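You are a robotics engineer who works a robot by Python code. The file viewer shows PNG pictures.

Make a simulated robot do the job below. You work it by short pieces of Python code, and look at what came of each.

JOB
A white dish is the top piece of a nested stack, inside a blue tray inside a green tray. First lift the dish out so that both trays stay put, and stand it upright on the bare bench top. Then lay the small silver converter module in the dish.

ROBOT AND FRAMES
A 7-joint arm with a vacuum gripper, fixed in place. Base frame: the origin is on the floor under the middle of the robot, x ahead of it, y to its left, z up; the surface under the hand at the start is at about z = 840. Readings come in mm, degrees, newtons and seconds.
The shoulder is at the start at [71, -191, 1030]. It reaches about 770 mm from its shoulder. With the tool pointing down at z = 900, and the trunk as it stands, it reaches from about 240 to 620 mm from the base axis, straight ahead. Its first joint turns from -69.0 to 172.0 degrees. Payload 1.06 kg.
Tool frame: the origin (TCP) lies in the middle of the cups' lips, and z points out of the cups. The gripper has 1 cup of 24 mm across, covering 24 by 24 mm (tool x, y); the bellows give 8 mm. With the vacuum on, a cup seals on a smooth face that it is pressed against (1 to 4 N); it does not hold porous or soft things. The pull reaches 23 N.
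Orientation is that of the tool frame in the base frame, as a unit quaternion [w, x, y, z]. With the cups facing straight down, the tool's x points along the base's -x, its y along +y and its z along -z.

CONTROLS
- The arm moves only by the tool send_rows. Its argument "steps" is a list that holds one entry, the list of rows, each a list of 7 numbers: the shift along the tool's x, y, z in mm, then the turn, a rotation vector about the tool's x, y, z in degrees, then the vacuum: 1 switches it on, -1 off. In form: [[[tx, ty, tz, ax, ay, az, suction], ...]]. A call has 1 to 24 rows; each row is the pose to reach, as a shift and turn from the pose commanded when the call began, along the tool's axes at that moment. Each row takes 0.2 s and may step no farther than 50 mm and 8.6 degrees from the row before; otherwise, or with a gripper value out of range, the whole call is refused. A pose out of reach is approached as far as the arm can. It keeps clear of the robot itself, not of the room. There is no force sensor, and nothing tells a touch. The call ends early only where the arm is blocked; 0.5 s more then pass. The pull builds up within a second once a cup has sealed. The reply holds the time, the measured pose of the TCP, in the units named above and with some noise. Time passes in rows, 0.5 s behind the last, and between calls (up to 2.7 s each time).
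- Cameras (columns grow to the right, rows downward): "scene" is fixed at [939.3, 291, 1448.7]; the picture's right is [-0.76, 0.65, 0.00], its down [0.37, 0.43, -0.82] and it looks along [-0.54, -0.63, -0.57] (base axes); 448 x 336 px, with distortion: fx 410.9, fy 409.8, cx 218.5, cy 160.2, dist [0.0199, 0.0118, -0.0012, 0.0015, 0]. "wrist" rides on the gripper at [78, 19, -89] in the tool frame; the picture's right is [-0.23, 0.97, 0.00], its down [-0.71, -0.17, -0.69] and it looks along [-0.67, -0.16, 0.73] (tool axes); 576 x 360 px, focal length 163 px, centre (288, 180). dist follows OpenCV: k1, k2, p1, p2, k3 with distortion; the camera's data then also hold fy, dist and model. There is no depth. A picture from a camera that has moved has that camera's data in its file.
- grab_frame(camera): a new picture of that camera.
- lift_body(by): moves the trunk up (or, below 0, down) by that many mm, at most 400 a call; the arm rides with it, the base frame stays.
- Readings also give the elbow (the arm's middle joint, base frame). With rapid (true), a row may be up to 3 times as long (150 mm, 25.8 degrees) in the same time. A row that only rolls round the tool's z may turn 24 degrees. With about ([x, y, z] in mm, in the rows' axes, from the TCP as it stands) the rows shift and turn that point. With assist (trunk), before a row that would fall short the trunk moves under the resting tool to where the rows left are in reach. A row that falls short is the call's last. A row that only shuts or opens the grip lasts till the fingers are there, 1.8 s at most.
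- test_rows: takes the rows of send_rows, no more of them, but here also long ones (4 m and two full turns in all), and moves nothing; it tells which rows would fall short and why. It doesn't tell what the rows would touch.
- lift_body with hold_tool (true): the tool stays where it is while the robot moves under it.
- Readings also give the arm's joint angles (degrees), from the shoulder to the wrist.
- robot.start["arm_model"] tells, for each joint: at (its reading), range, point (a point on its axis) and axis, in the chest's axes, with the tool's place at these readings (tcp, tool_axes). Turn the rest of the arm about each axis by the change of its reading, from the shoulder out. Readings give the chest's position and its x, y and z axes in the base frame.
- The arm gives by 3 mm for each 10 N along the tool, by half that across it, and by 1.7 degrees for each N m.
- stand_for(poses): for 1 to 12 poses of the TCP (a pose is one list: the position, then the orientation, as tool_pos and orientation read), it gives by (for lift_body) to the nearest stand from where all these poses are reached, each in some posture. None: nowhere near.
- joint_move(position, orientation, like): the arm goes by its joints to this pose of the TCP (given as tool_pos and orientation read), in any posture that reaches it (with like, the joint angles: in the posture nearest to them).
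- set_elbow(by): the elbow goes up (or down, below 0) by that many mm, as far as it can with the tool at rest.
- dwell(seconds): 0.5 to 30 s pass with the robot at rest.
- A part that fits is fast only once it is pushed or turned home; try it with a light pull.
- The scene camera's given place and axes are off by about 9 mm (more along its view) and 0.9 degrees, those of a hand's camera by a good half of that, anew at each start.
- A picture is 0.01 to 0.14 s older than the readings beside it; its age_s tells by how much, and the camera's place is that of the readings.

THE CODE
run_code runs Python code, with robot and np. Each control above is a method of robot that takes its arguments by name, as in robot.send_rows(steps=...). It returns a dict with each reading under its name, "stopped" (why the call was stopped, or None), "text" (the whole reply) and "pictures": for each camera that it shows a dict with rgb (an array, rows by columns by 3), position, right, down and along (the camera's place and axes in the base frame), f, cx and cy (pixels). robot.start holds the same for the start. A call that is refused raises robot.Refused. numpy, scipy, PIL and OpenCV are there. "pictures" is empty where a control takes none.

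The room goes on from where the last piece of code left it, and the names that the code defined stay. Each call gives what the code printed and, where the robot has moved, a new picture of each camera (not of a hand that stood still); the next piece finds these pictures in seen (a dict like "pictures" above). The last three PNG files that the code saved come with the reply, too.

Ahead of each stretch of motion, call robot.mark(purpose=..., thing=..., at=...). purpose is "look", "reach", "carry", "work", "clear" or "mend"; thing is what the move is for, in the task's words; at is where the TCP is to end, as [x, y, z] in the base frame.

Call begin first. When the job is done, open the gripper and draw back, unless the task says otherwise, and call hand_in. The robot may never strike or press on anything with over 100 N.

Request:
begin()

```text
The code runs in /workdir/runs/start0.
clock: 0.0
tool_pos: [214.3, -296.3, 1162.3]
orientation: [0.0, 0.0, 1.0, 0.0]
joint angles: [59.5, 126.6, 12.4, 107.5, -40.8, 115.2, -156.4]
elbow: [10.2, -432.0, 1207.2]
trunk travel left (down, up): [-325.0, 167.0]
chest position: [55.0, 0.3, 1039.7]
chest axes: [[0.8535, 0.0003, -0.5212], [-0.0004, 1.0, 0.0], [0.5212, 0.0002, 0.8535]]
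at 0 s; pictures: scene, wrist
```

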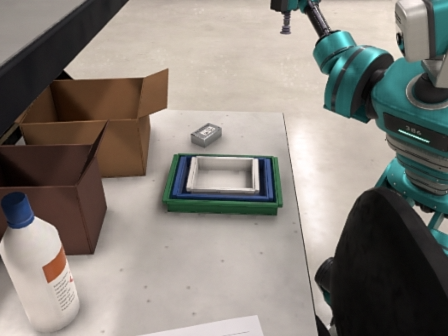

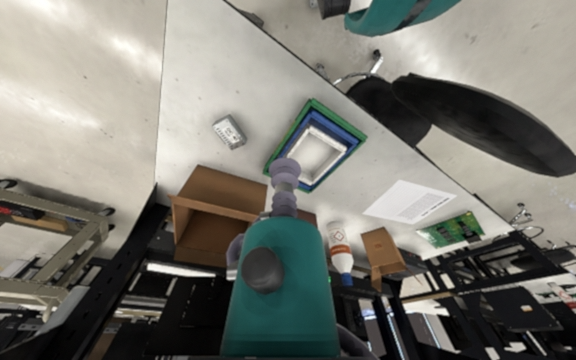

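```python
import numpy as np, cv2
from PIL import Image
s=robot.start
for k,v in s.items():
    if k!='pictures': print(k, v)
for c,p in s['pictures'].items():
    print(c,{k:(v if k!='rgb' else v.shape) for k,v in p.items()})
def crop(rgb,x0,y0,x1,y1,k,name):
    im=cv2.resize(np.ascontiguousarray(rgb[y0:y1,x0:x1]),None,fx=k,fy=k,interpolation=cv2.INTER_CUBIC)
    Image.fromarray(im).save(name)
sc=s['pictures']['scene']; wr=s['pictures']['wrist']
crop(sc['rgb'],150,110,300,230,7,'a.png')
crop(wr['rgb'],195,85,385,215,6,'b.png')
crop(sc['rgb'],0,0,448,336,3,'c.png')
```

```text
stopped None
text clock: 0.0
tool_pos: [214.3, -296.3, 1162.3]
orientation: [0.0, 0.0, 1.0, 0.0]
joint angles: [59.5, 126.6, 12.4, 107.5, -40.8, 115.2, -156.4]
elbow: [10.2, -432.0, 1207.2]
trunk travel left (down, up): [-325.0, 167.0]
chest position: [55.0, 0.3, 1039.7]
chest axes: [[0.8535, 0.0003, -0.5212], [-0.0004, 1.0, 0.0], [0.5212, 0.0002, 0.8535]]
clock 0.0
tool_pos [214.3, -296.3, 1162.3]
orientation [0.0, 0.0, 1.0, 0.0]
joint angles [59.5, 126.6, 12.4, 107.5, -40.8, 115.2, -156.4]
elbow [10.2, -432.0, 1207.2]
trunk travel left (down, up) [-325.0, 167.0]
chest position [55.0, 0.3, 1039.7]
chest axes [[0.8535, 0.0003, -0.5212], [-0.0004, 1.0, 0.0], [0.5212, 0.0002, 0.8535]]
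arm_model {'at': [59.52, 126.59, 12.36, 107.5, -40.77, 115.16, -156.37], 'range': [[-66.0, 170.0], [-23.0, 147.0], [-147.0, 147.0], [2.0, 144.0], [-164.0, 164.0], [-115.0, 115.0], [-172.0, 172.0]], 'point': [[20.0, -124.4, 0.0], [20.0, -191.4, 0.0], [-26.5, -264.1, 27.4], [-124.9, -429.9, 117.9], [-92.7, -418.5, 205.0], [-21.1, -295.3, 343.1], [7.6, -295.3, 296.2]], 'axis': [[0.0, -1.0, 0.0], [-0.5073, 0.0, -0.8618], [-0.5137, -0.8029, 0.3024], [-0.7845, 0.5822, 0.2134], [0.4858, 0.3631, 0.7951], [-0.3424, 0.916, -0.2091], [0.5214, 0.0001, -0.8533]], 'slides': [False, False, False, False, False, False, False], 'tcp': [74.3, -295.3, 187.0], 'tool_axes': [[-0.8533, -0.0003, -0.5214], [-0.0003, 1.0, -0.0001], [0.5214, 0.0001, -0.8533]]}
scene {'position': array([ 939.3,  291. , 1448.7]), 'right': array([-0.7579,  0.6524,  0.    ]), 'down': array([ 0.3689,  0.4285, -0.8248]), 'along': array([-0.5381, -0.6251, -0.5654]), 'f': 410.9, 'cx': 218.5, 'cy': 160.2, 'fy': 409.8, 'dist': array([ 0.0199,  0.0118, -0.0012,  0.0015,  0.    ]), 'model': 'radial', 'age_s': 0.097, 'rgb': (336, 448, 3)}
wrist {'position': array([ 135.6, -276.2, 1251.9]), 'right': array([ 2.334e-01,  9.724e-01, -6.000e-04]), 'down': array([ 0.7089, -0.1697,  0.6845]), 'along': array([ 0.6655, -0.1601, -0.729 ]), 'f': 163.0, 'cx': 288.0, 'cy': 180.0, 'age_s': 0.098, 'rgb': (360, 576, 3)}
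at 0 s; pictures: a.png, b.png, c.png
```

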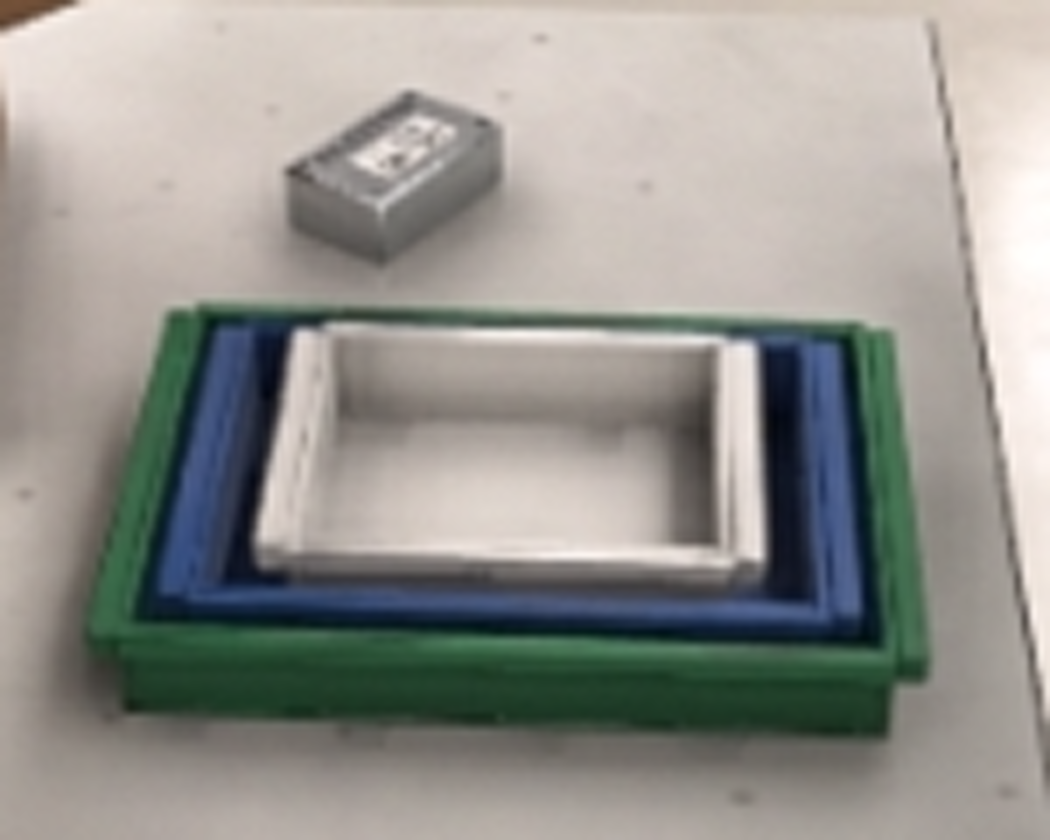

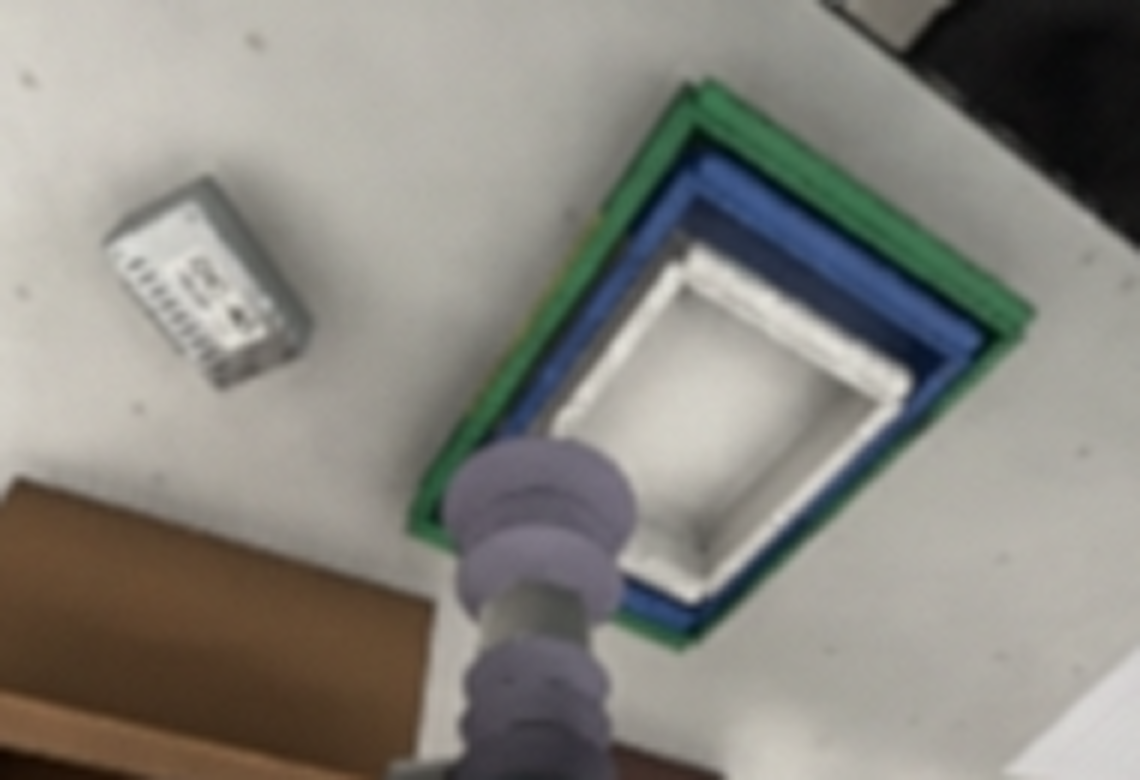

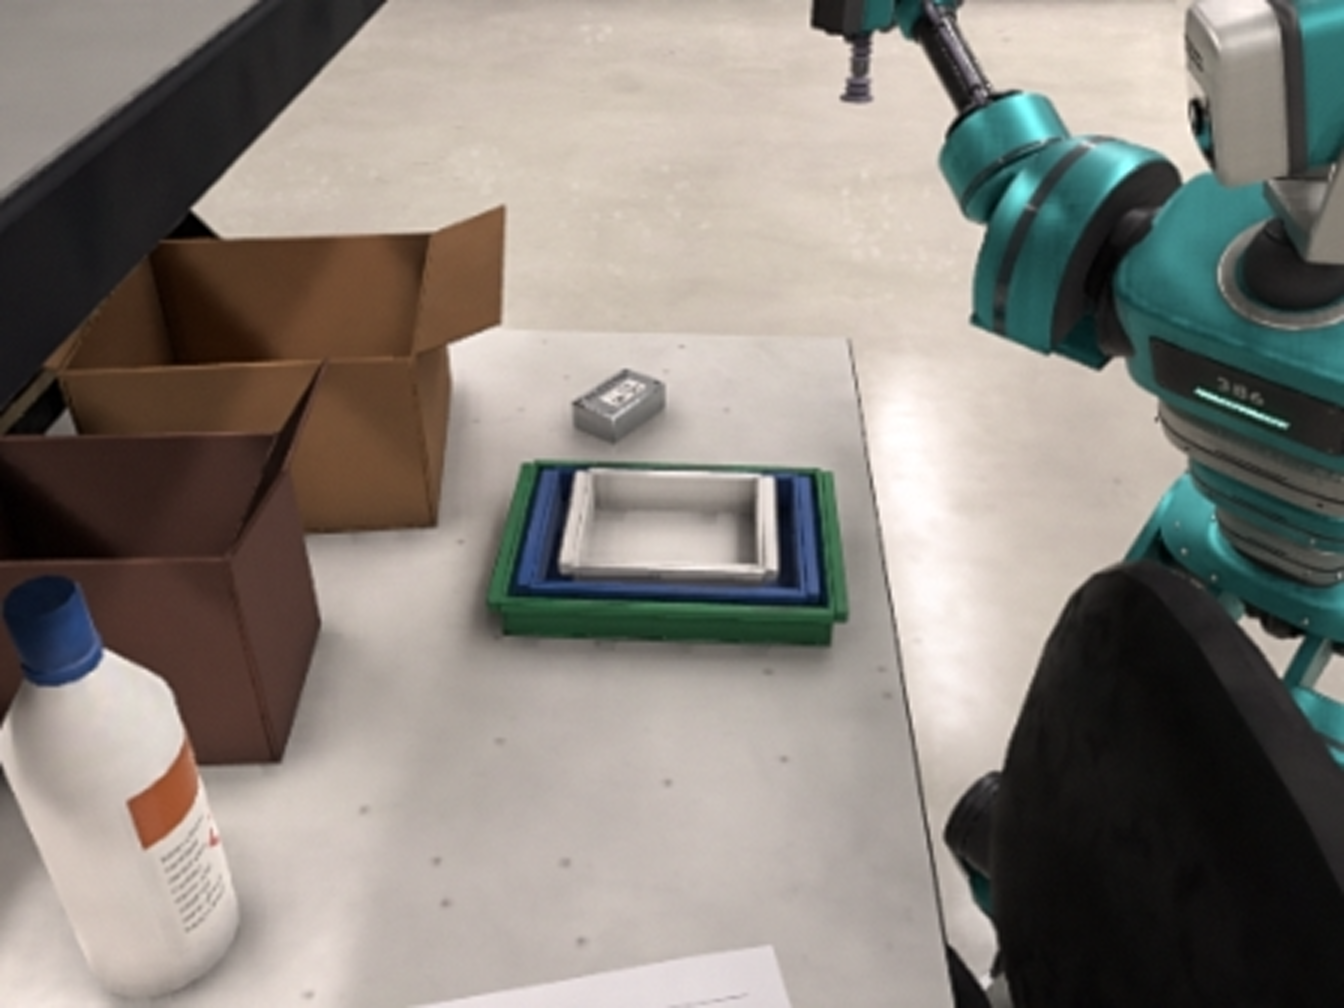

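```python
def ray(p,u,v):
    if 'dist' in p:
        K=np.array([[p['f'],0,p['cx']],[0,p['fy'],p['cy']],[0,0,1]])
        x,y=cv2.undistortPoints(np.array([[[u,v]]],float),K,np.array(p['dist']))[0,0]
    else:
        x,y=(u-p['cx'])/p['f'],(v-p['cy'])/p['f']
    d=x*np.array(p['right'])+y*np.array(p['down'])+np.array(p['along'])
    return np.array(p['position'],float),d/np.linalg.norm(d)
def onz(p,u,v,z):
    o,d=ray(p,u,v); return o+d*(z-o[2])/d[2]
def proj(p,X):
    X=np.atleast_2d(X)-np.array(p['position'])
    c=np.stack([X@p['right'],X@p['down'],X@p['along']],1)
    if 'dist' in p:
        K=np.array([[p['f'],0,p['cx']],[0,p['fy'],p['cy']],[0,0,1]])
        return cv2.projectPoints(c,np.zeros(3),np.zeros(3),K,np.array(p['dist']))[0][:,0]
    return np.stack([c[:,0]/c[:,2]*p['f']+p['cx'],c[:,1]/c[:,2]*p['f']+p['cy']],1)
def tri(*rs):
    A=np.zeros((3,3));b=np.zeros(3)
    for o,d in rs:
        M=np.eye(3)-np.outer(d,d);A+=M;b+=M@o
    X=np.linalg.solve(A,b)
    return X,[np.linalg.norm(np.cross(X-o,d)) for o,d in rs]
def cs(x,y,x0=150,y0=110,k=7): return (x0+(x+.5)/k-.5,y0+(y+.5)/k-.5)
def cw(x,y): return cs(x,y,195,85,6)
np.set_printoptions(precision=1,suppress=True)
pairs={'dish near-robot/-y':((762,342),(692,243)),'dish near-robot/+y':((765,565),(912,383)),'dish far/+y':((258,555),(695,603)),
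'green r/-y':((892,335),(705,78)),'green r/+y':((928,662),(1035,315)),'green f/+y':((88,628),(683,650)),'green f/-y':((170,312),(408,525)),
'mod1':((410,92),(107,243)),'mod2':((500,125),(190,195)),'mod3':((381,203),(300,348)),'mod4':((287,170),(225,390))}
for n,(a,b) in pairs.items():
    X,e=tri(ray(sc,*cs(*a)),ray(wr,*cw(*b)));print(n,X,np.array(e))
print('bench corner',tri(ray(sc,850/3,339/3),ray(wr,165,-5)))
for uv in [(850,339),(945,945),(505,330),(437,525),(305,532),(320,625),(280,762),(772,946),(415,1005),(170,990),(503,633),(831,645),(450,385)]:
    print(uv,onz(sc,uv[0]/3,uv[1]/3,840))
def avg(cam,n=8):
    fr=[robot.grab_frame(camera=cam)['pictures'][cam] for i in range(n)]
    p=dict(fr[-1]); p['rgb']=np.clip(np.mean([f['rgb'].astype(float) for f in fr],0),0,255).astype(np.uint8)
    return p
crop(wr['rgb'],0,0,576,360,2.5,'b.png')
```

```text
dish near-robot/-y [ 317.4 -271.2  880.8] [7.2 7.2]
dish near-robot/+y [ 404.4 -184.8  879.3] [6.2 6.2]
dish far/+y [ 522.4 -296.8  875.9] [4.8 4.8]
green r/-y [ 262.5 -257.7  867.1] [7.8 7.8]
green r/+y [ 389.1 -129.7  867.4] [5.2 5.2]
green f/+y [ 575.8 -311.9  863. ] [7.5 7.5]
green f/-y [ 449.7 -441.6  860.1] [10. 10.]
mod1 [ 273.3 -516.   856.2] [10.8 10.8]
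mod2 [ 262.6 -470.8  856.9] [10.6 10.6]
mod3 [ 338.7 -455.2  857.1] [10. 10.]
mod4 [ 351.6 -499.6  856.6] [9.8 9.8]
bench corner (array([  45.9, -453.2,  847.5]), [np.float64(11.86184525193342), np.float64(11.861845251933353)])
(850, 339) [  34.  -448.4  840. ]
(945, 945) [538.8  74.6 840. ]
(505, 330) [ 296.1 -701.4  840. ]
(437, 525) [ 540.1 -450.7  840. ]
(305, 532) [ 627.6 -513.2  840. ]
(320, 625) [ 674.1 -400.4  840. ]
(280, 762) [ 759.2 -294.8  840. ]
(772, 946) [613.1  12.  840. ]
(415, 1005) [784.2 -87.6 840. ]
(170, 990) [ 879.7 -182.3  840. ]
(503, 633) [ 576.  -304.1  840. ]
(831, 645) [ 401.8 -137.   840. ]
(450, 385) [ 404.5 -640.5  840. ]
at 0 s; pictures: b.png
```

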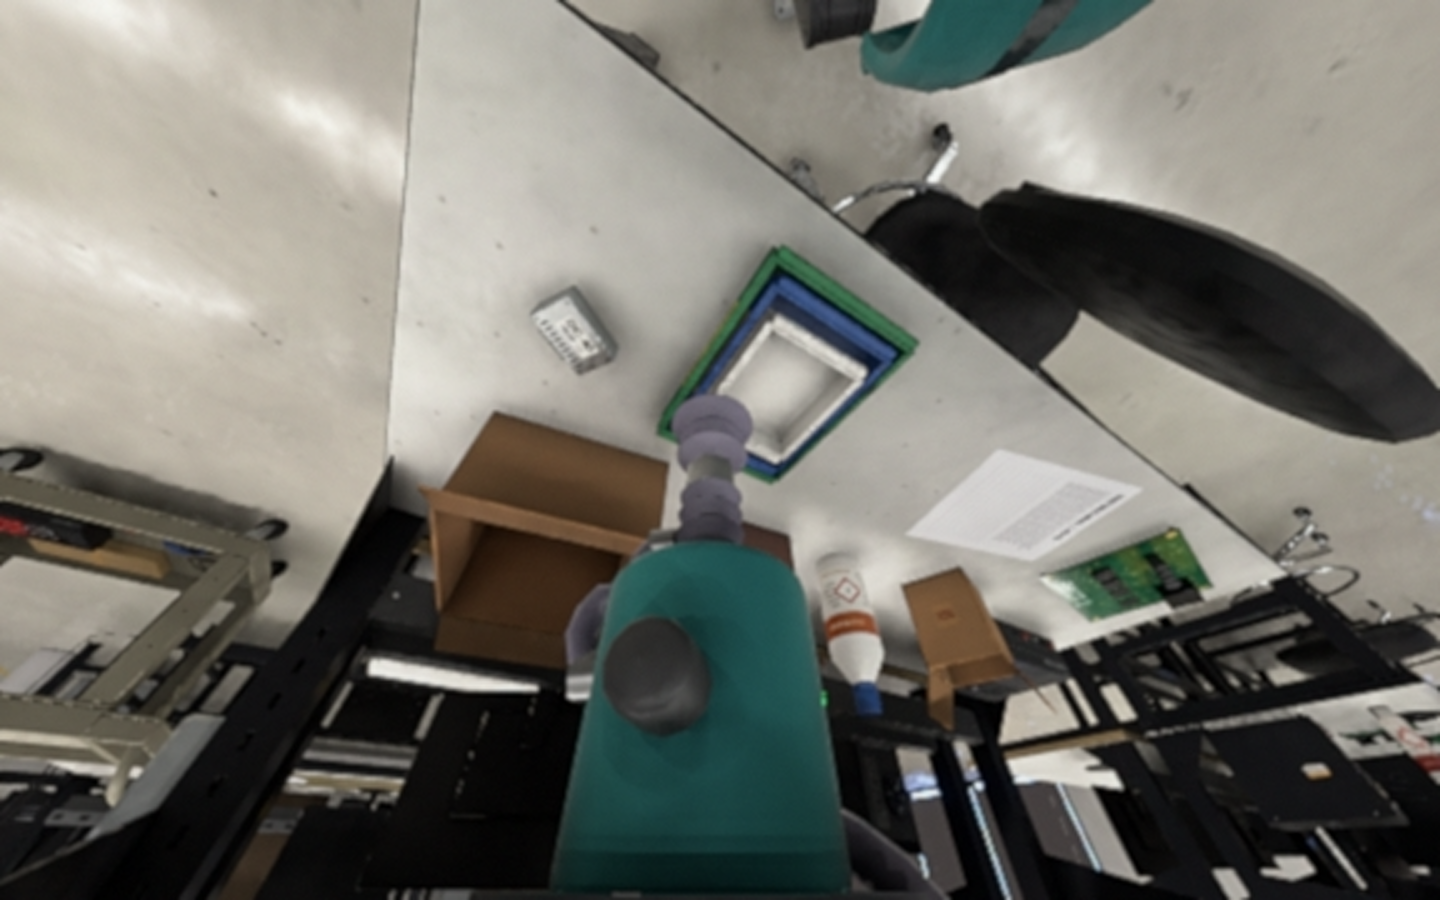

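```python
sc0=avg('scene',10); wr0=avg('wrist',10)
print(wr0['position'],wr0['along'])
def bird(p,z,x0,x1,y0,y1,k=1.0,grid=100):
    # image up = +x, right = -y
    xs=np.arange(x1,x0,-1/k); ys=np.arange(y1,y0,-1/k)
    X,Y=np.meshgrid(xs,ys,indexing='ij')
    P=np.stack([X.ravel(),Y.ravel(),np.full(X.size,z)],1)
    uv=proj(p,P).astype(np.float32).reshape(X.shape+(2,))
    dep=((P-p['position'])@p['along']).reshape(X.shape)
    im=cv2.remap(p['rgb'],uv[...,0],uv[...,1],cv2.INTER_CUBIC); im[dep<=0]=0
    if grid:
        for x in np.arange(np.ceil(x0/grid)*grid,x1,grid):
            r=int(round((x1-x)*k)); cv2.line(im,(0,r),(im.shape[1],r),(255,255,0),1); cv2.putText(im,str(int(x)),(2,r-2),0,.45,(255,0,0),1)
        for y in np.arange(np.ceil(y0/grid)*grid,y1,grid):
            c=int(round((y1-y)*k)); cv2.line(im,(c,0),(c,im.shape[0]),(255,255,0),1); cv2.putText(im,str(int(y)),(c+2,12),0,.45,(255,0,0),1)
    return im
Image.fromarray(bird(sc0,840,0,900,-800,200)).save('a.png')
Image.fromarray(bird(wr0,840,0,900,-800,200)).save('b.png')
crop(sc0['rgb'],255,0,335,60,12,'c.png')
print(proj(sc0,np.array(s['tool_pos'])),proj(wr0,np.array(s['tool_pos'])))
```

```text
[ 135.6 -276.2 1251.9] [ 0.7 -0.2 -0.7]
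[[293.2  33.5]] [[286.5 177.1]]
at 0 s; pictures: a.png, b.png, c.png
```

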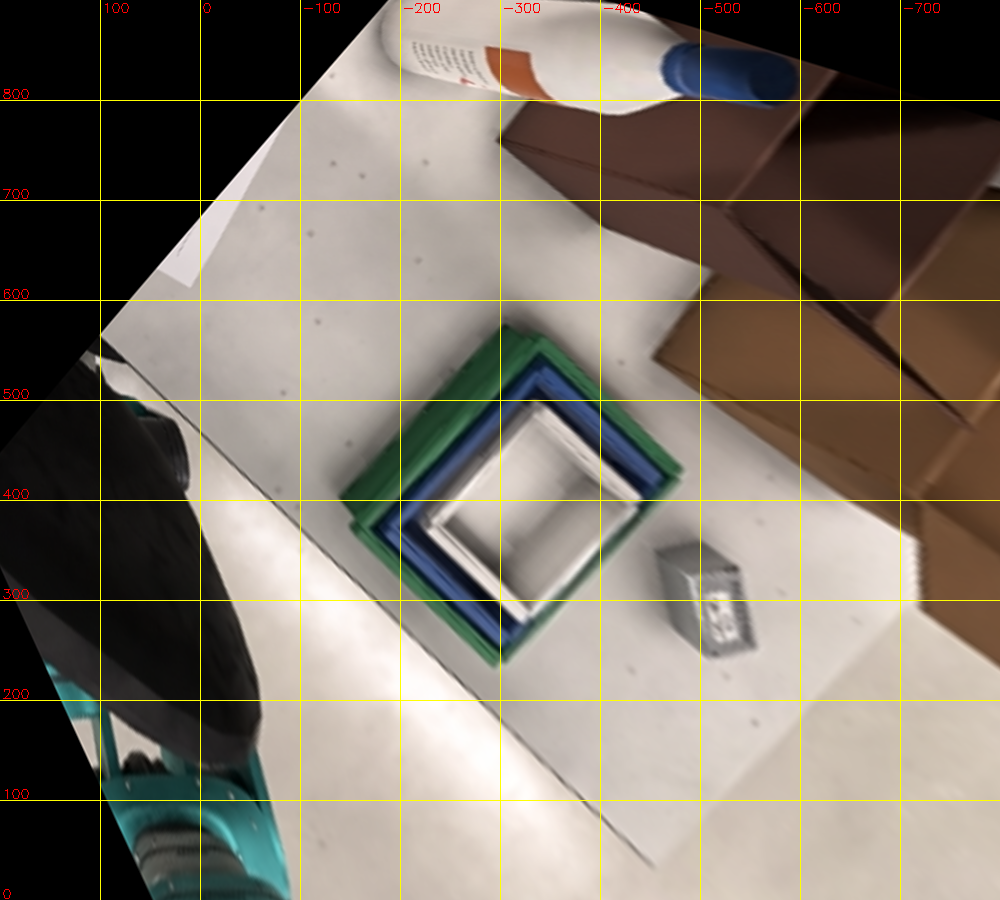

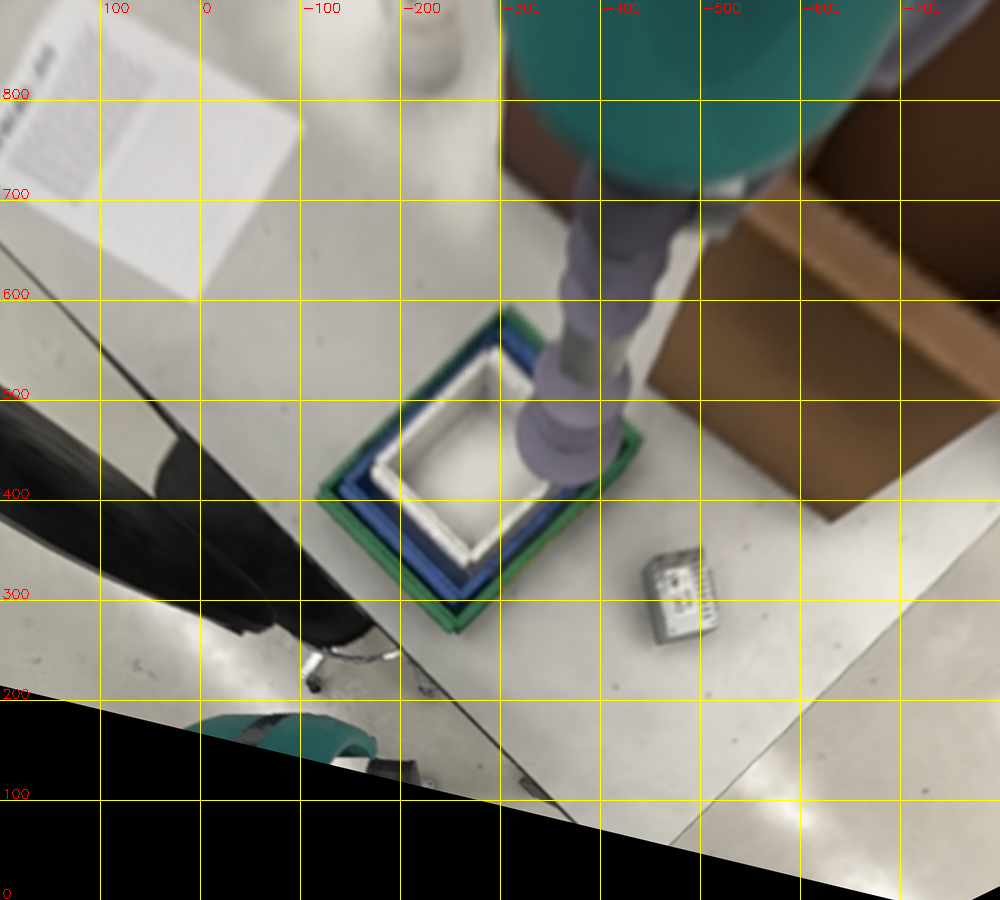

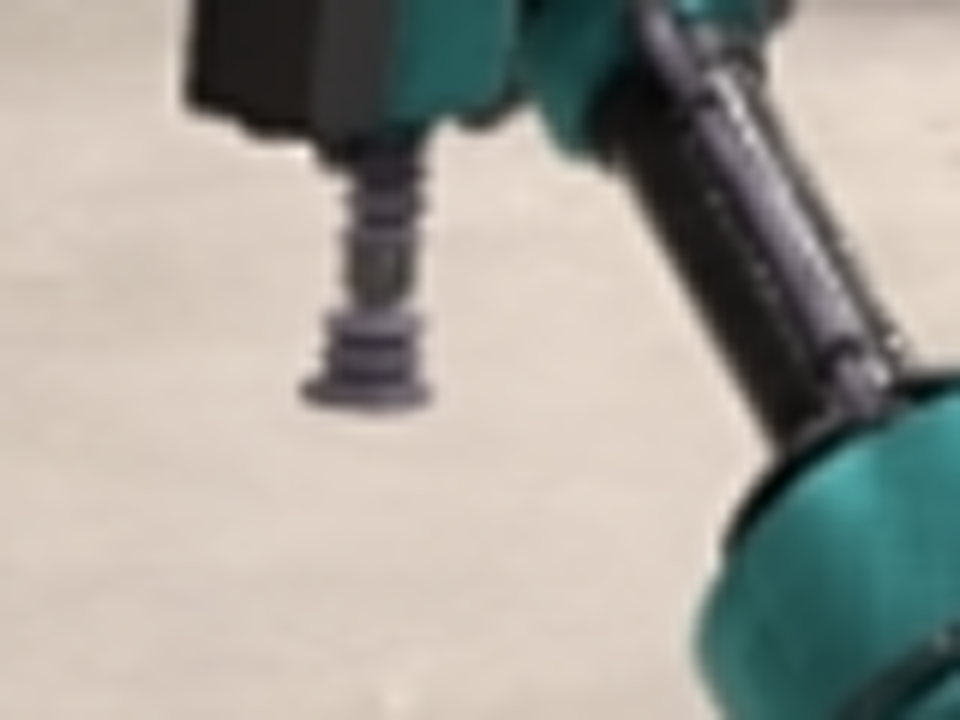

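```python
def gcrop(rgb,x0,y0,x1,y1,k,name,step=10,lo=None,hi=None,pts=None,lines=None):
    a=rgb[y0:y1,x0:x1].astype(np.float32)
    im=cv2.resize(a,None,fx=k,fy=k,interpolation=cv2.INTER_CUBIC)
    if lo is not None: im=(im-lo)*255/(hi-lo)
    im=np.ascontiguousarray(np.clip(im,0,255).astype(np.uint8))
    T=lambda u,v:(int(round(((u-x0+.5)*k-.5)*16)),int(round(((v-y0+.5)*k-.5)*16)))
    if step:
        for u in range((x0//step+1)*step,x1,step):
            c=int((u-x0+.5)*k); cv2.line(im,(c,0),(c,8),(255,0,0),1); cv2.putText(im,str(u),(c-12,20),0,.4,(255,0,0),1)
        for v in range((y0//step+1)*step,y1,step):
            c=int((v-y0+.5)*k); cv2.line(im,(0,c),(8,c),(255,0,0),1); cv2.putText(im,str(v),(10,c+4),0,.4,(255,0,0),1)
    if pts is not None:
        for u,v in pts: cv2.circle(im,T(u,v),40,(255,0,0),-1,cv2.LINE_AA,4)
    if lines is not None:
        for L in lines:
            for a,b in zip(L[:-1],L[1:]): cv2.line(im,T(*a),T(*b),(255,0,0),1,cv2.LINE_AA,4)
    Image.fromarray(im).save(name)
gcrop(wr0['rgb'],255,145,315,225,12,'a.png')
def flat(p):
    g=p['rgb'].astype(np.float32).mean(2); d=g-cv2.medianBlur(g.astype(np.uint8),9).astype(np.float32)
    q=dict(p); q['rgb']=np.repeat(np.clip(160+d*7,0,255).astype(np.uint8)[...,None],3,2); return q
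Image.fromarray(bird(flat(sc0),840,0,900,-800,200)).save('b.png')
Image.fromarray(bird(flat(wr0),840,0,900,-800,200)).save('c.png')
```

```text
at 0 s; pictures: a.png, b.png, c.png
```

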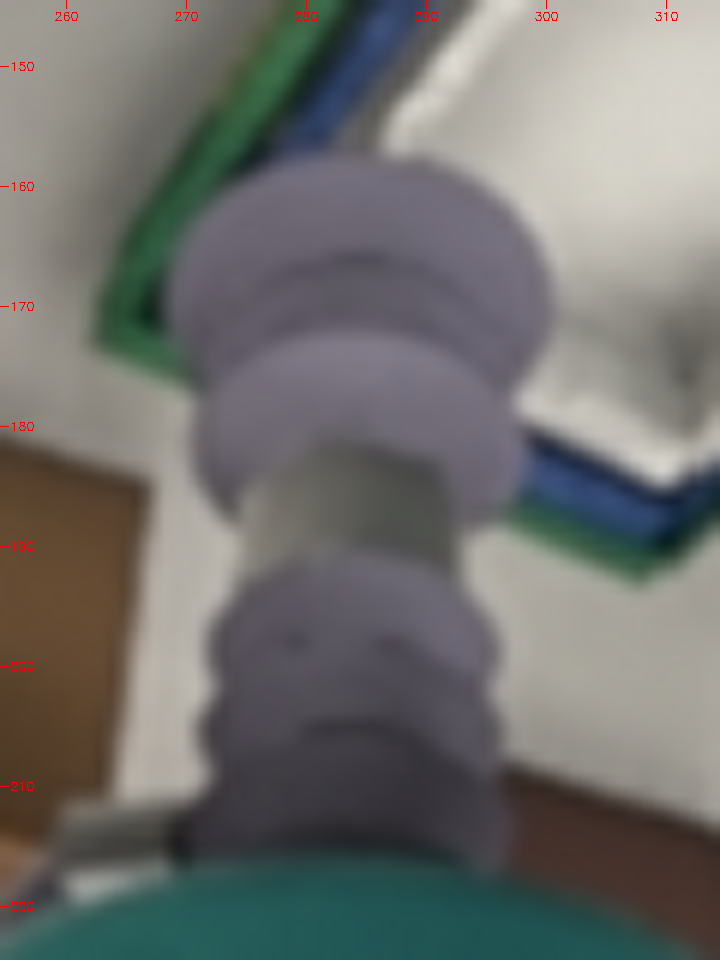

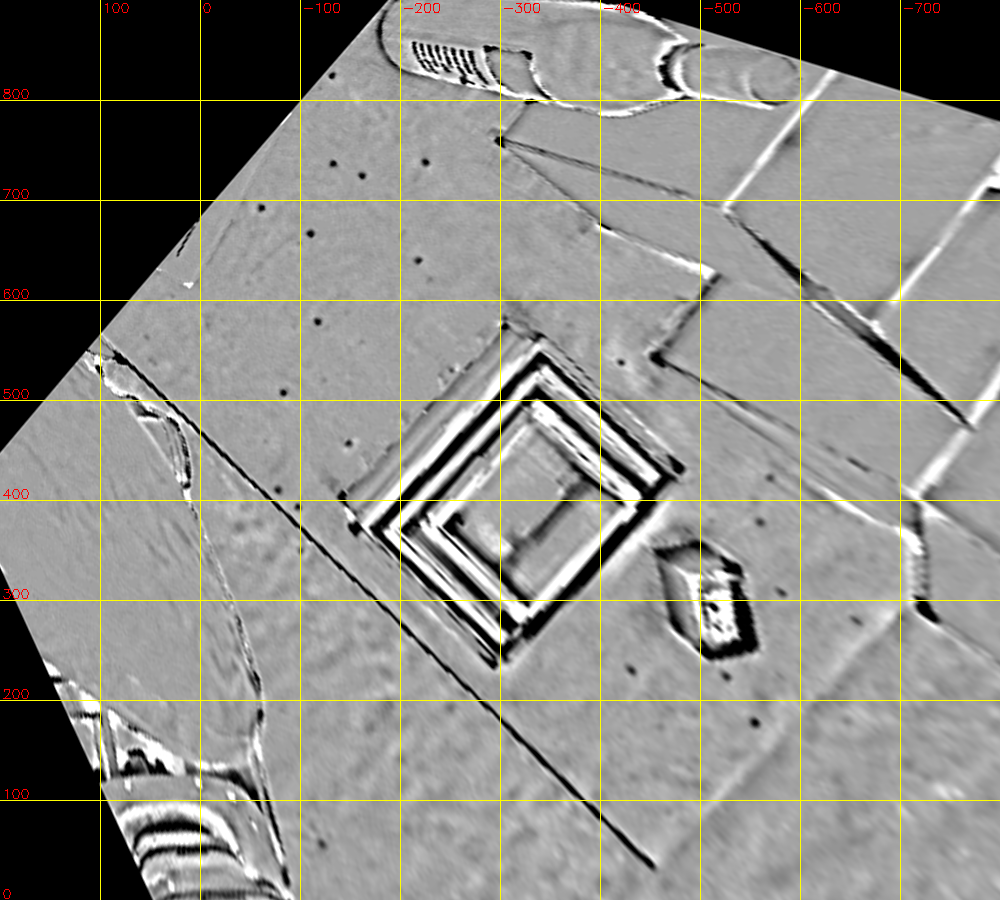

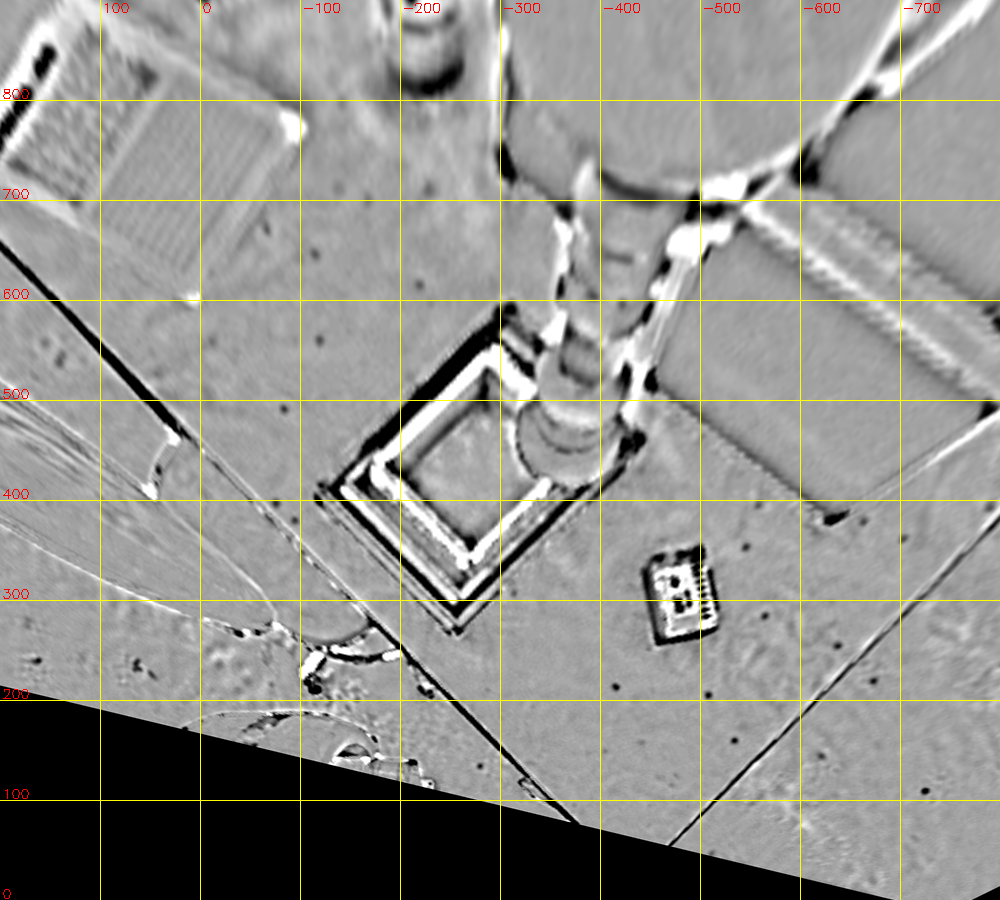

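```python
from scipy.optimize import least_squares
from scipy.spatial.transform import Rotation as Rot
def Rq(q): return Rot.from_quat([q[1],q[2],q[3],q[0]]).as_matrix()
def refine(p,uv,r=2):
    g=p['rgb'].astype(np.float32).mean(2); bg=cv2.medianBlur(g.astype(np.uint8),9).astype(np.float32)
    d=cv2.GaussianBlur(bg,(0,0),1.5)-g
    u,v=uv
    for it in range(6):
        iu,iv=int(round(u)),int(round(v)); U,V=np.meshgrid(np.arange(iu-4,iu+5),np.arange(iv-4,iv+5))
        w=np.clip(d[iv-4:iv+5,iu-4:iu+5],0,None)*np.exp(-((U-u)**2+(V-v)**2)/(2*1.5**2))
        u,v=(w*U).sum()/w.sum(),(w*V).sum()/w.sum()
    return np.array([u,v])
B=lambda c,r:np.array([900-r,200-c,840.])
m=[((283,393),(284,409)),((317,322),(320,341)),((310,233),(316,254)),((261,208),(266,229)),((418,260),(419,285)),((631,670),(615,687)),((726,676),(708,695)),((755,722),(734,740)),((760,522),(745,547)),((781,592),(765,616)),((856,622),(837,646))]
views={'s0':sc0,'w0':wr0}
obs=[] # (view, point name, uv, sigma)
P0={}
for i,(a,b) in enumerate(m):
    n='k%d'%i; P0[n]=B(*b)
    obs.append(('s0',n,refine(sc0,proj(sc0,B(*a))[0]),.3)); obs.append(('w0',n,refine(wr0,proj(wr0,B(*b))[0]),.3))
for n,(a,b) in pairs.items():
    P0[n]=tri(ray(sc,*cs(*a)),ray(wr,*cw(*b)))[0]
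    obs.append(('s0',n,np.array(cs(*a)),.9)); obs.append(('w0',n,np.array(cw(*b)),.9))
tcp_obs=[(np.array(s['tool_pos']),np.array([285.1,32.4]))]
def fix(p,c):
    q=dict(p); M=np.stack([p['right'],p['down'],p['along']],1)
    u_,_,vt=np.linalg.svd(M); M=u_@vt
    c=c[:6] if 'dist' in p else c[6:12]
    q['position']=np.array(p['position'])+M@c[:3]; M2=M@Rot.from_rotvec(np.radians(c[3:6])).as_matrix()
    q['right'],q['down'],q['along']=M2.T; return q
tool0=np.array(s['tool_pos'])
# wrist pose in tool frame nominal
wnom=dict(wr0); wnom['position']=np.array([78,19,-89.]); R0=Rq(s['orientation'])
for k in('right','down','along'): wnom[k]=R0.T@wr0[k]
print(R0.T@(wr0['position']-tool0))
ang=np.linspace(0,2*np.pi,180); lip=np.stack([12*np.cos(ang),12*np.sin(ang),0*ang],1)
def BA(verbose=True):
    names=list(P0)
    def res(x):
        c=x[:12]; zb=x[12]; P=dict(zip(names,x[13:].reshape(-1,3)))
        V={k:fix(v,c) for k,v in views.items()}
        r=[c[:2]/5,c[2:3]/8,c[3:6]/.6,c[6:9]/3.5,c[9:12]/.4,[(zb-840)/6]]
        for v,n,uv,sg in obs: r.append((proj(V[v],P[n])[0]-uv)/sg)
        r.append([(P[n][2]-zb)/.2 for n in names if n[0]=='k'])
        for X,uv in tcp_obs: r.append((proj(V['s0'],X)[0]-uv)/.5)
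        L=proj(fix(wnom,c),lip)
        r.append([(L[:,0].min()-268.2)/.5,(L[:,0].max()-300.7)/.5,(L[:,1].min()-157.4)/.7])
        return np.concatenate([np.ravel(a) for a in r])
    x0=np.r_[np.zeros(12),840,np.ravel([P0[n] for n in names])]
    o=least_squares(res,x0,loss='soft_l1',f_scale=2)
    sd=np.sqrt(np.diag(np.linalg.inv(o.jac.T@o.jac)))
    P=dict(zip(names,o.x[13:].reshape(-1,3)))
    if verbose:
        print('cal',np.round(o.x[:12],2).tolist(),'zb',o.x[12],sd[12],'rms',np.sqrt(np.mean(o.fun**2)),'lip',o.fun[-3:])
        for i,n in enumerate(names):
            if n[0]!='k':print(n,P[n],sd[13+3*i:16+3*i])
    return o.x[:12],o.x[12],P
cal,zb,P=BA()
q=[0,0,1,0]
print(robot.stand_for(poses=[[420,-285,845]+q,[420,-285,960]+q,[570,-130,845]+q,[570,-130,930]+q,[305,-485,860]+q,[305,-485,950]+q]))
def torows(poss,p0,R=R0,suc=-1): return [list(R.T@(np.array(p)-p0))+[0,0,0,suc] for p in poss]
print(robot.test_rows(steps=[torows([[420,-285,980],[420,-285,845],[420,-285,930],[570,-130,930],[570,-130,840],[570,-130,930],[305,-485,930],[305,-485,855]],tool0)])['text'])
```

```text
[ 78.7  20.1 -89.6]
cal [2.51, -2.48, 4.43, -0.17, 0.76, 0.69, 2.63, 4.8, -3.33, 0.04, -0.06, -0.42] zb 836.9237038570283 2.9129739675393895 rms 0.6556053699022507 lip [ 0.7 -0.7  0.1]
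dish near-robot/-y [ 314.1 -263.7  884.4] [2.4 2.2 3.3]
dish near-robot/+y [ 401.4 -178.1  882.9] [2.8 2.4 3.2]
dish far/+y [ 515.9 -289.4  882.3] [3.4 3.1 3.5]
green r/-y [ 259.6 -250.2  869.2] [2.2 2.  3.5]
green r/+y [ 386.9 -123.   870.1] [2.9 2.5 3.3]
green f/+y [ 569.  -305.6  870.7] [3.7 3.4 3.7]
green f/-y [ 442.9 -431.9  869.2] [3.3 3.4 3.8]
mod1 [ 268.6 -503.1  865.6] [2.6 3.5 4. ]
mod2 [ 258.1 -459.6  864.7] [2.5 3.2 4. ]
mod3 [ 333.3 -444.6  865.4] [2.7 3.1 3.8]
mod4 [ 345.7 -487.5  866.2] [2.9 3.5 3.9]
{'stopped': None, 'text': 'by: 0.0', 'by': 0.0, 'pictures': {}}
would fall short: row 4, 5, 6, 7, 8 (row 4: joint 2 at its end (1 is at the shoulder); short by 36.0 mm and 0.0 degrees; another posture of the arm reaches the last pose; with assist the robot looks for a place from which the rows are in reach)
at 0 s; pictures: scene, wrist
```

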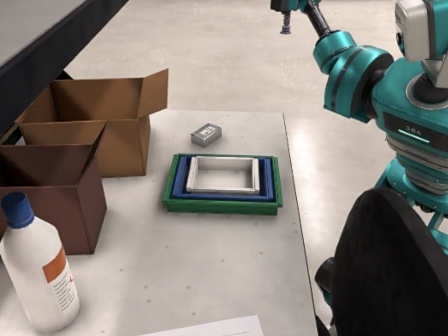

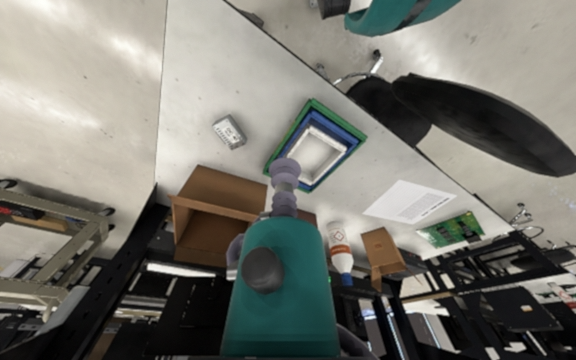

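```python
Image.fromarray(bird(fix(sc0,cal),zb,0,900,-800,200)).save('a.png')
def T(poss,yaws=None):
    rows=torows(poss,tool0)
    if yaws is not None:
        for r,y in zip(rows,yaws): r[5]=y
    return robot.test_rows(steps=[rows])['text']
for pl in [(560,-120),(545,-130),(570,-160),(600,-180),(180,-440)]:
  for yw in (0,-40,40):
    print(pl,yw,T([[415,-277,980],[415,-277,845],[415,-277,910],[*pl,910],[*pl,838],[*pl,920],[301,-474,920],[301,-474,860],[301,-474,930],[*pl,930],[*pl,865]],[yw]*11))
am=s['arm_model']; C=np.array(s['chest axes']).T; Cp=np.array(s['chest position'])
def fk(qd,pts=False):
    R=np.eye(3); t=np.zeros(3); out=[]
    for i in range(7):
        a=np.array(am['axis'][i]); p=np.array(am['point'][i]); out.append(Cp+C@(R@p+t))
        Ri=Rot.from_rotvec(a/np.linalg.norm(a)*np.radians(qd[i]-am['at'][i])).as_matrix()
        t=R@(p-Ri@p)+t; R=R@Ri
    pos=Cp+C@(R@np.array(am['tcp'])+t); ax=C@R@np.array(am['tool_axes']).T
    return (pos,ax,out) if pts else (pos,ax)
print(fk(am['at'],True))
```

```text
(560, -120) 0 would fall short: row 4, 5, 6, 7, 8, 9, 10, 11 (row 4: joint 2 at its end (1 is at the shoulder); short by 33.0 mm and 0.0 degrees; another posture of the arm reaches the last pose; with assist the robot looks for a place from which the rows are in reach)
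(560, -120) -40 would fall short: row 1, 2, 3, 4, 5, 6, 7, 8, 9, 10, 11 (row 1: joint 6, 7 at its end (1 is at the shoulder); short by 53.0 mm and 8.0 degrees; another posture of the arm reaches the last pose; with assist the robot looks for a place from which the rows are in reach)
(560, -120) 40 would fall short: row 4, 5, 6, 10, 11 (row 4: joint 2 at its end (1 is at the shoulder); short by 33.0 mm and 0.0 degrees; another posture of the arm reaches the last pose; with assist the robot looks for a place from which the rows are in reach)
(545, -130) 0 would fall short: row 4, 5, 6, 7, 8, 9, 10, 11 (row 4: joint 2 at its end (1 is at the shoulder); short by 13.0 mm and 0.0 degrees; another posture of the arm reaches the last pose; with assist the robot looks for a place from which the rows are in reach)
(545, -130) -40 would fall short: row 1, 2, 3, 4, 5, 6, 7, 8, 9, 10, 11 (row 1: joint 6, 7 at its end (1 is at the shoulder); short by 53.0 mm and 8.0 degrees; another posture of the arm reaches the last pose; with assist the robot looks for a place from which the rows are in reach)
(545, -130) 40 would fall short: row 4, 5, 6, 10, 11 (row 4: joint 2 at its end (1 is at the shoulder); short by 13.0 mm and 0.0 degrees; another posture of the arm reaches the last pose; with assist the robot looks for a place from which the rows are in reach)
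(570, -160) 0 would fall short: row 4, 5, 6, 7, 8, 9, 10, 11 (row 4: joint 2 at its end (1 is at the shoulder); short by 13.0 mm and 0.0 degrees; another posture of the arm reaches the last pose; with assist the robot looks for a place from which the rows are in reach)
(570, -160) -40 would fall short: row 1, 2, 3, 4, 5, 6, 7, 8, 9, 10, 11 (row 1: joint 6, 7 at its end (1 is at the shoulder); short by 53.0 mm and 8.0 degrees; another posture of the arm reaches the last pose; with assist the robot looks for a place from which the rows are in reach)
(570, -160) 40 would fall short: row 4, 5, 6, 10, 11 (row 4: joint 2 at its end (1 is at the shoulder); short by 13.0 mm and 0.0 degrees; another posture of the arm reaches the last pose; with assist the robot looks for a place from which the rows are in reach)
(600, -180) 0 would fall short: row 4, 5, 6, 7, 8, 9, 10, 11 (row 4: joint 2 at its end (1 is at the shoulder); short by 28.0 mm and 0.0 degrees; another posture of the arm reaches the last pose; with assist the robot looks for a place from which the rows are in reach)
(600, -180) -40 would fall short: row 1, 2, 3, 4, 5, 6, 7, 8, 9, 10, 11 (row 1: joint 6, 7 at its end (1 is at the shoulder); short by 53.0 mm and 8.0 degrees; another posture of the arm reaches the last pose; with assist the robot looks for a place from which the rows are in reach)
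(600, -180) 40 would fall short: row 4, 5, 6, 10, 11 (row 4: joint 2 at its end (1 is at the shoulder); short by 28.0 mm and 0.0 degrees; another posture of the arm reaches the last pose; with assist the robot looks for a place from which the rows are in reach)
(180, -440) 0 would fall short: row 4, 5, 6, 7, 8, 9, 10, 11 (row 4: joint 7 at its end (1 is at the shoulder); short by 54.0 mm and 0.0 degrees; another posture of the arm reaches the last pose; with assist the robot looks for a place from which the rows are in reach)
(180, -440) -40 would fall short: row 1, 2, 3, 4, 5, 6, 7, 8, 9, 10, 11 (row 1: joint 6, 7 at its end (1 is at the shoulder); short by 53.0 mm and 8.0 degrees; another posture of the arm reaches the last pose; with assist the robot looks for a place from which the rows are in reach)
(180, -440) 40 every row is in reach
(array([ 216. , -294.9, 1160.6]), array([[-1., -0.,  0.],
       [-0.,  1.,  0.],
       [-0.,  0., -1.]]), [array([  72.1, -124.1, 1029.3]), array([  72.1, -191.1, 1029.3]), array([  46.8, -263.8, 1076.9]), array([  10. , -429.6, 1205.4]), array([  82.9, -418.2, 1263. ]), array([ 215.9, -294.9, 1343.5]), array([ 216. , -294.9, 1288.5])])
at 0 s; pictures: scene, wrist, a.png
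```

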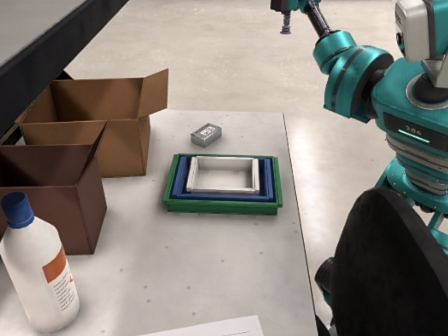

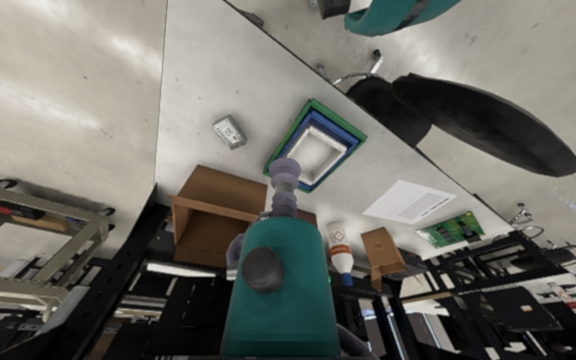

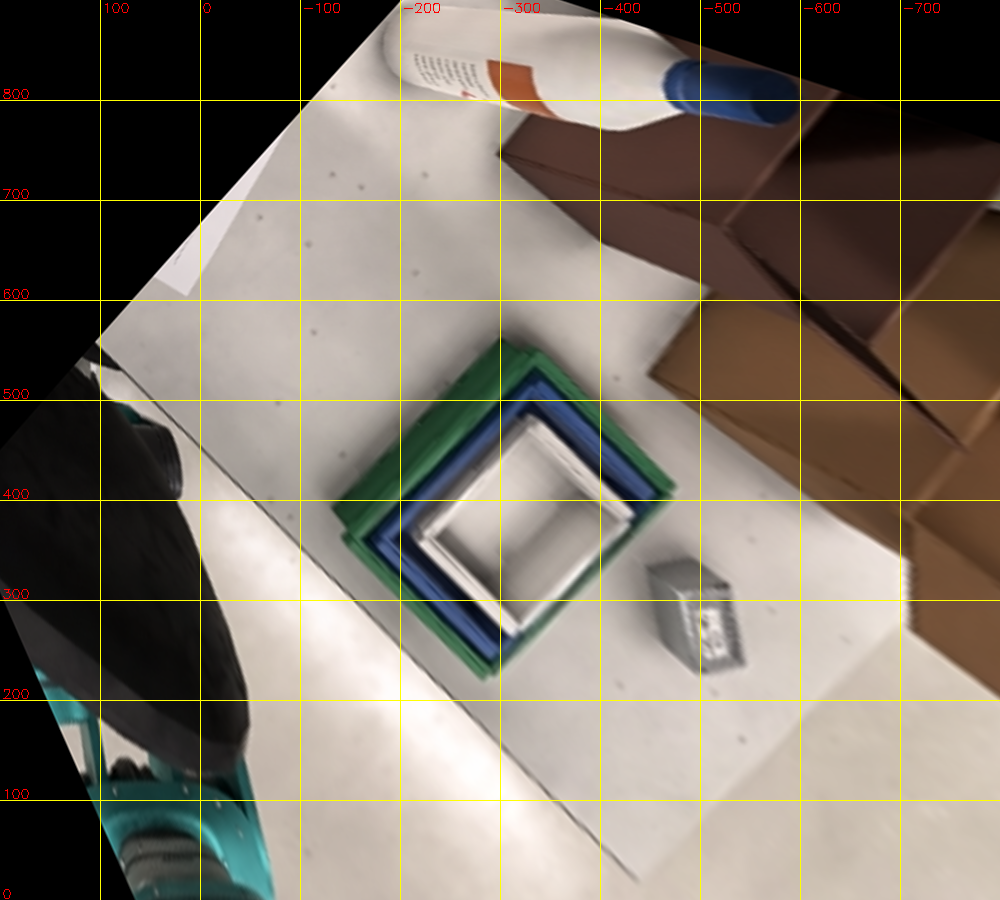

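```python
rng=np.array(am['range'])
def Ryaw(y): return R0@Rot.from_rotvec([0,0,np.radians(y)]).as_matrix()
def ik(pos,Rt,q0,fixj=None,val=None,w=1e-3):
    def r(q):
        p,a=fk(q); e=[(p-pos),Rot.from_matrix(a@Rt.T).as_rotvec()*300,(q-q0)*w]
        if fixj is not None: e.append([(q[fixj]-val)*5])
        return np.concatenate(e)
    o=least_squares(r,np.clip(q0,rng[:,0]+.01,rng[:,1]-.01),bounds=(rng[:,0],rng[:,1]),max_nfev=60)
    return o.x,np.linalg.norm(o.fun[:6])
for pos in [(415,-277,970),(415,-277,845),(555,-125,910),(555,-125,840),(301,-474,865)]:
    print(pos)
    q0=np.array(am['at'])
    for j3 in (40,20,0,-20,-40,-60,-80):
        qq,e=ik(np.array(pos),Ryaw(20),q0,2,j3); q0=qq
        print('  ',j3,qq,round(e,1),'elbow',fk(qq,True)[2][3])
```

```text
(415, -277, 970)
   40 [  -3.2  120.8   40.   100.6  -65.2   86.7 -131.2] 0.0 elbow [ 187.1 -440.6 1157. ]
   20 [   8.5  130.1   20.   101.8  -55.    75.9 -137.4] 0.0 elbow [ 175.7 -415.3 1204.8]
   0 [  15.6  146.1    0.   104.6  -37.4   62.3 -150.8] 0.0 elbow [ 167.9 -359.5 1262.2]
   -20 [  23.   147.   -13.8  110.4  -30.6   54.6 -162.6] 44.0 elbow [ 136.4 -361.1 1271.7]
   -40 [  30.7  147.   -26.6  117.4  -27.    47.2 -172. ] 89.4 elbow [ 101.1 -366.1 1274.8]
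   -60 [  41.8  147.   -38.8  127.4  -31.8   39.4 -172. ] 137.1 elbow [  50.5 -370.5 1272.5]
   -80 [ 131.8   65.7  -80.    99.5  -82.2  108.4 -124.6] 0.0 elbow [ 218.6 -454.4 1061.2]
(415, -277, 845)
   40 [ -20.3  117.9   40.   105.   -76.9   71.6 -126.8] 0.0 elbow [ 209.4 -449.  1109.5]
   20 [  -8.4  127.4   20.   105.8  -66.6   59.7 -131.2] 0.0 elbow [ 215.4 -424.5 1158.8]
   0 [  -1.5  143.6    0.   108.4  -46.7   43.2 -144.2] 0.0 elbow [ 228.3 -370.  1217.3]
   -20 [   4.6  147.   -15.2  114.3  -31.2   32.8 -163.2] 37.2 elbow [ 209.1 -361.7 1238.9]
   -40 [  12.7  147.   -27.4  123.1  -27.4   24.3 -172. ] 79.3 elbow [ 175.1 -366.4 1253.9]
   -60 [  24.5  145.8  -40.6  132.7  -34.7   17.1 -172. ] 131.3 elbow [ 122.8 -376.  1263.9]
   -80 [ 113.1   69.1  -80.   104.6  -92.3   92.9 -124.7] 0.0 elbow [ 205.7 -462.6 1014.9]
(555, -125, 910)
   40 [ -24.6  147.    43.3   80.6  -53.8   67.  -130.6] 51.2 elbow [ 302.6 -338.8 1159.2]
   20 [ -15.2  147.    27.4   87.8  -42.2   56.4 -138.9] 81.9 elbow [ 278.7 -344.2 1189.5]
   0 [  -7.   147.    13.2   95.5  -30.8   46.8 -150.3] 118.0 elbow [ 253.5 -349.8 1212.9]
   -20 [   0.5  147.     0.2  104.3  -19.2   37.7 -164.3] 157.3 elbow [ 227.  -355.2 1231.4]
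   -40 [   8.7  147.   -10.7  114.3  -13.8   30.1 -172. ] 194.3 elbow [ 195.  -359.8 1248.9]
   -60 [  19.3  147.   -21.5  125.7  -16.8   22.9 -172. ] 237.5 elbow [ 150.  -364.2 1265.4]
   -80 [ 123.3   28.5  -80.    64.3  -93.2  100.6 -124.3] 0.0 elbow [ 350.5 -309.9 1043.6]
(555, -125, 840)
   40 [ -32.5  147.    43.3   80.8  -58.1   60.3 -129.1] 50.4 elbow [ 318.1 -338.8 1126.6]
   20 [ -23.2  147.    27.4   87.8  -45.6   49.2 -138. ] 81.4 elbow [ 299.1 -344.2 1158.9]
   0 [ -15.3  147.    13.    95.5  -32.    38.8 -151.1] 117.6 elbow [ 278.2 -349.9 1184.6]
   -20 [  -8.1  147.    -0.3  105.2  -17.1   28.6 -168.3] 156.7 elbow [ 255.3 -355.4 1206. ]
   -40 [   0.3  147.    -9.9  115.2  -14.7   21.7 -172. ] 190.6 elbow [ 225.7 -359.5 1228.9]
   -60 [  10.9  147.   -20.8  126.6  -18.2   14.4 -172. ] 235.4 elbow [ 184.2 -363.9 1251.5]
   -80 [ 115.5   29.2  -80.    65.9  -97.6   94.3 -124. ] 0.0 elbow [ 348.4 -313.3 1005.7]
(301, -474, 865)
   40 [  12.9   69.4   41.6   99.3 -107.4  115.  -165. ] 21.8 elbow [  64.6 -480.1  938.6]
   20 [  29.    74.7   22.6   93.3 -105.6  115.  -163. ] 51.8 elbow [  95.8 -484.9  959.2]
   0 [  35.4   90.2   -0.    89.   -90.6  100.5 -161.1] 67.2 elbow [ 100.9 -492.7 1032.1]
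   -20 [  39.4  108.5  -23.    94.5  -73.9   79.5 -162.6] 50.1 elbow [  86.7 -480.7 1116.9]
   -40 [  43.4  122.   -41.3  102.2  -61.7   61.6 -170.4] 12.1 elbow [  63.5 -456.9 1174.3]
   -60 [  83.2  108.7  -60.   102.1  -80.1   81.2 -164.2] 0.0 elbow [  23.6 -484.7 1085.8]
   -80 [ 112.5  105.3  -80.   101.9  -87.4   90.9 -163.1] 0.0 elbow [  21.4 -489.5 1042.3]
at 0 s; pictures: none, as the robot has not moved
```

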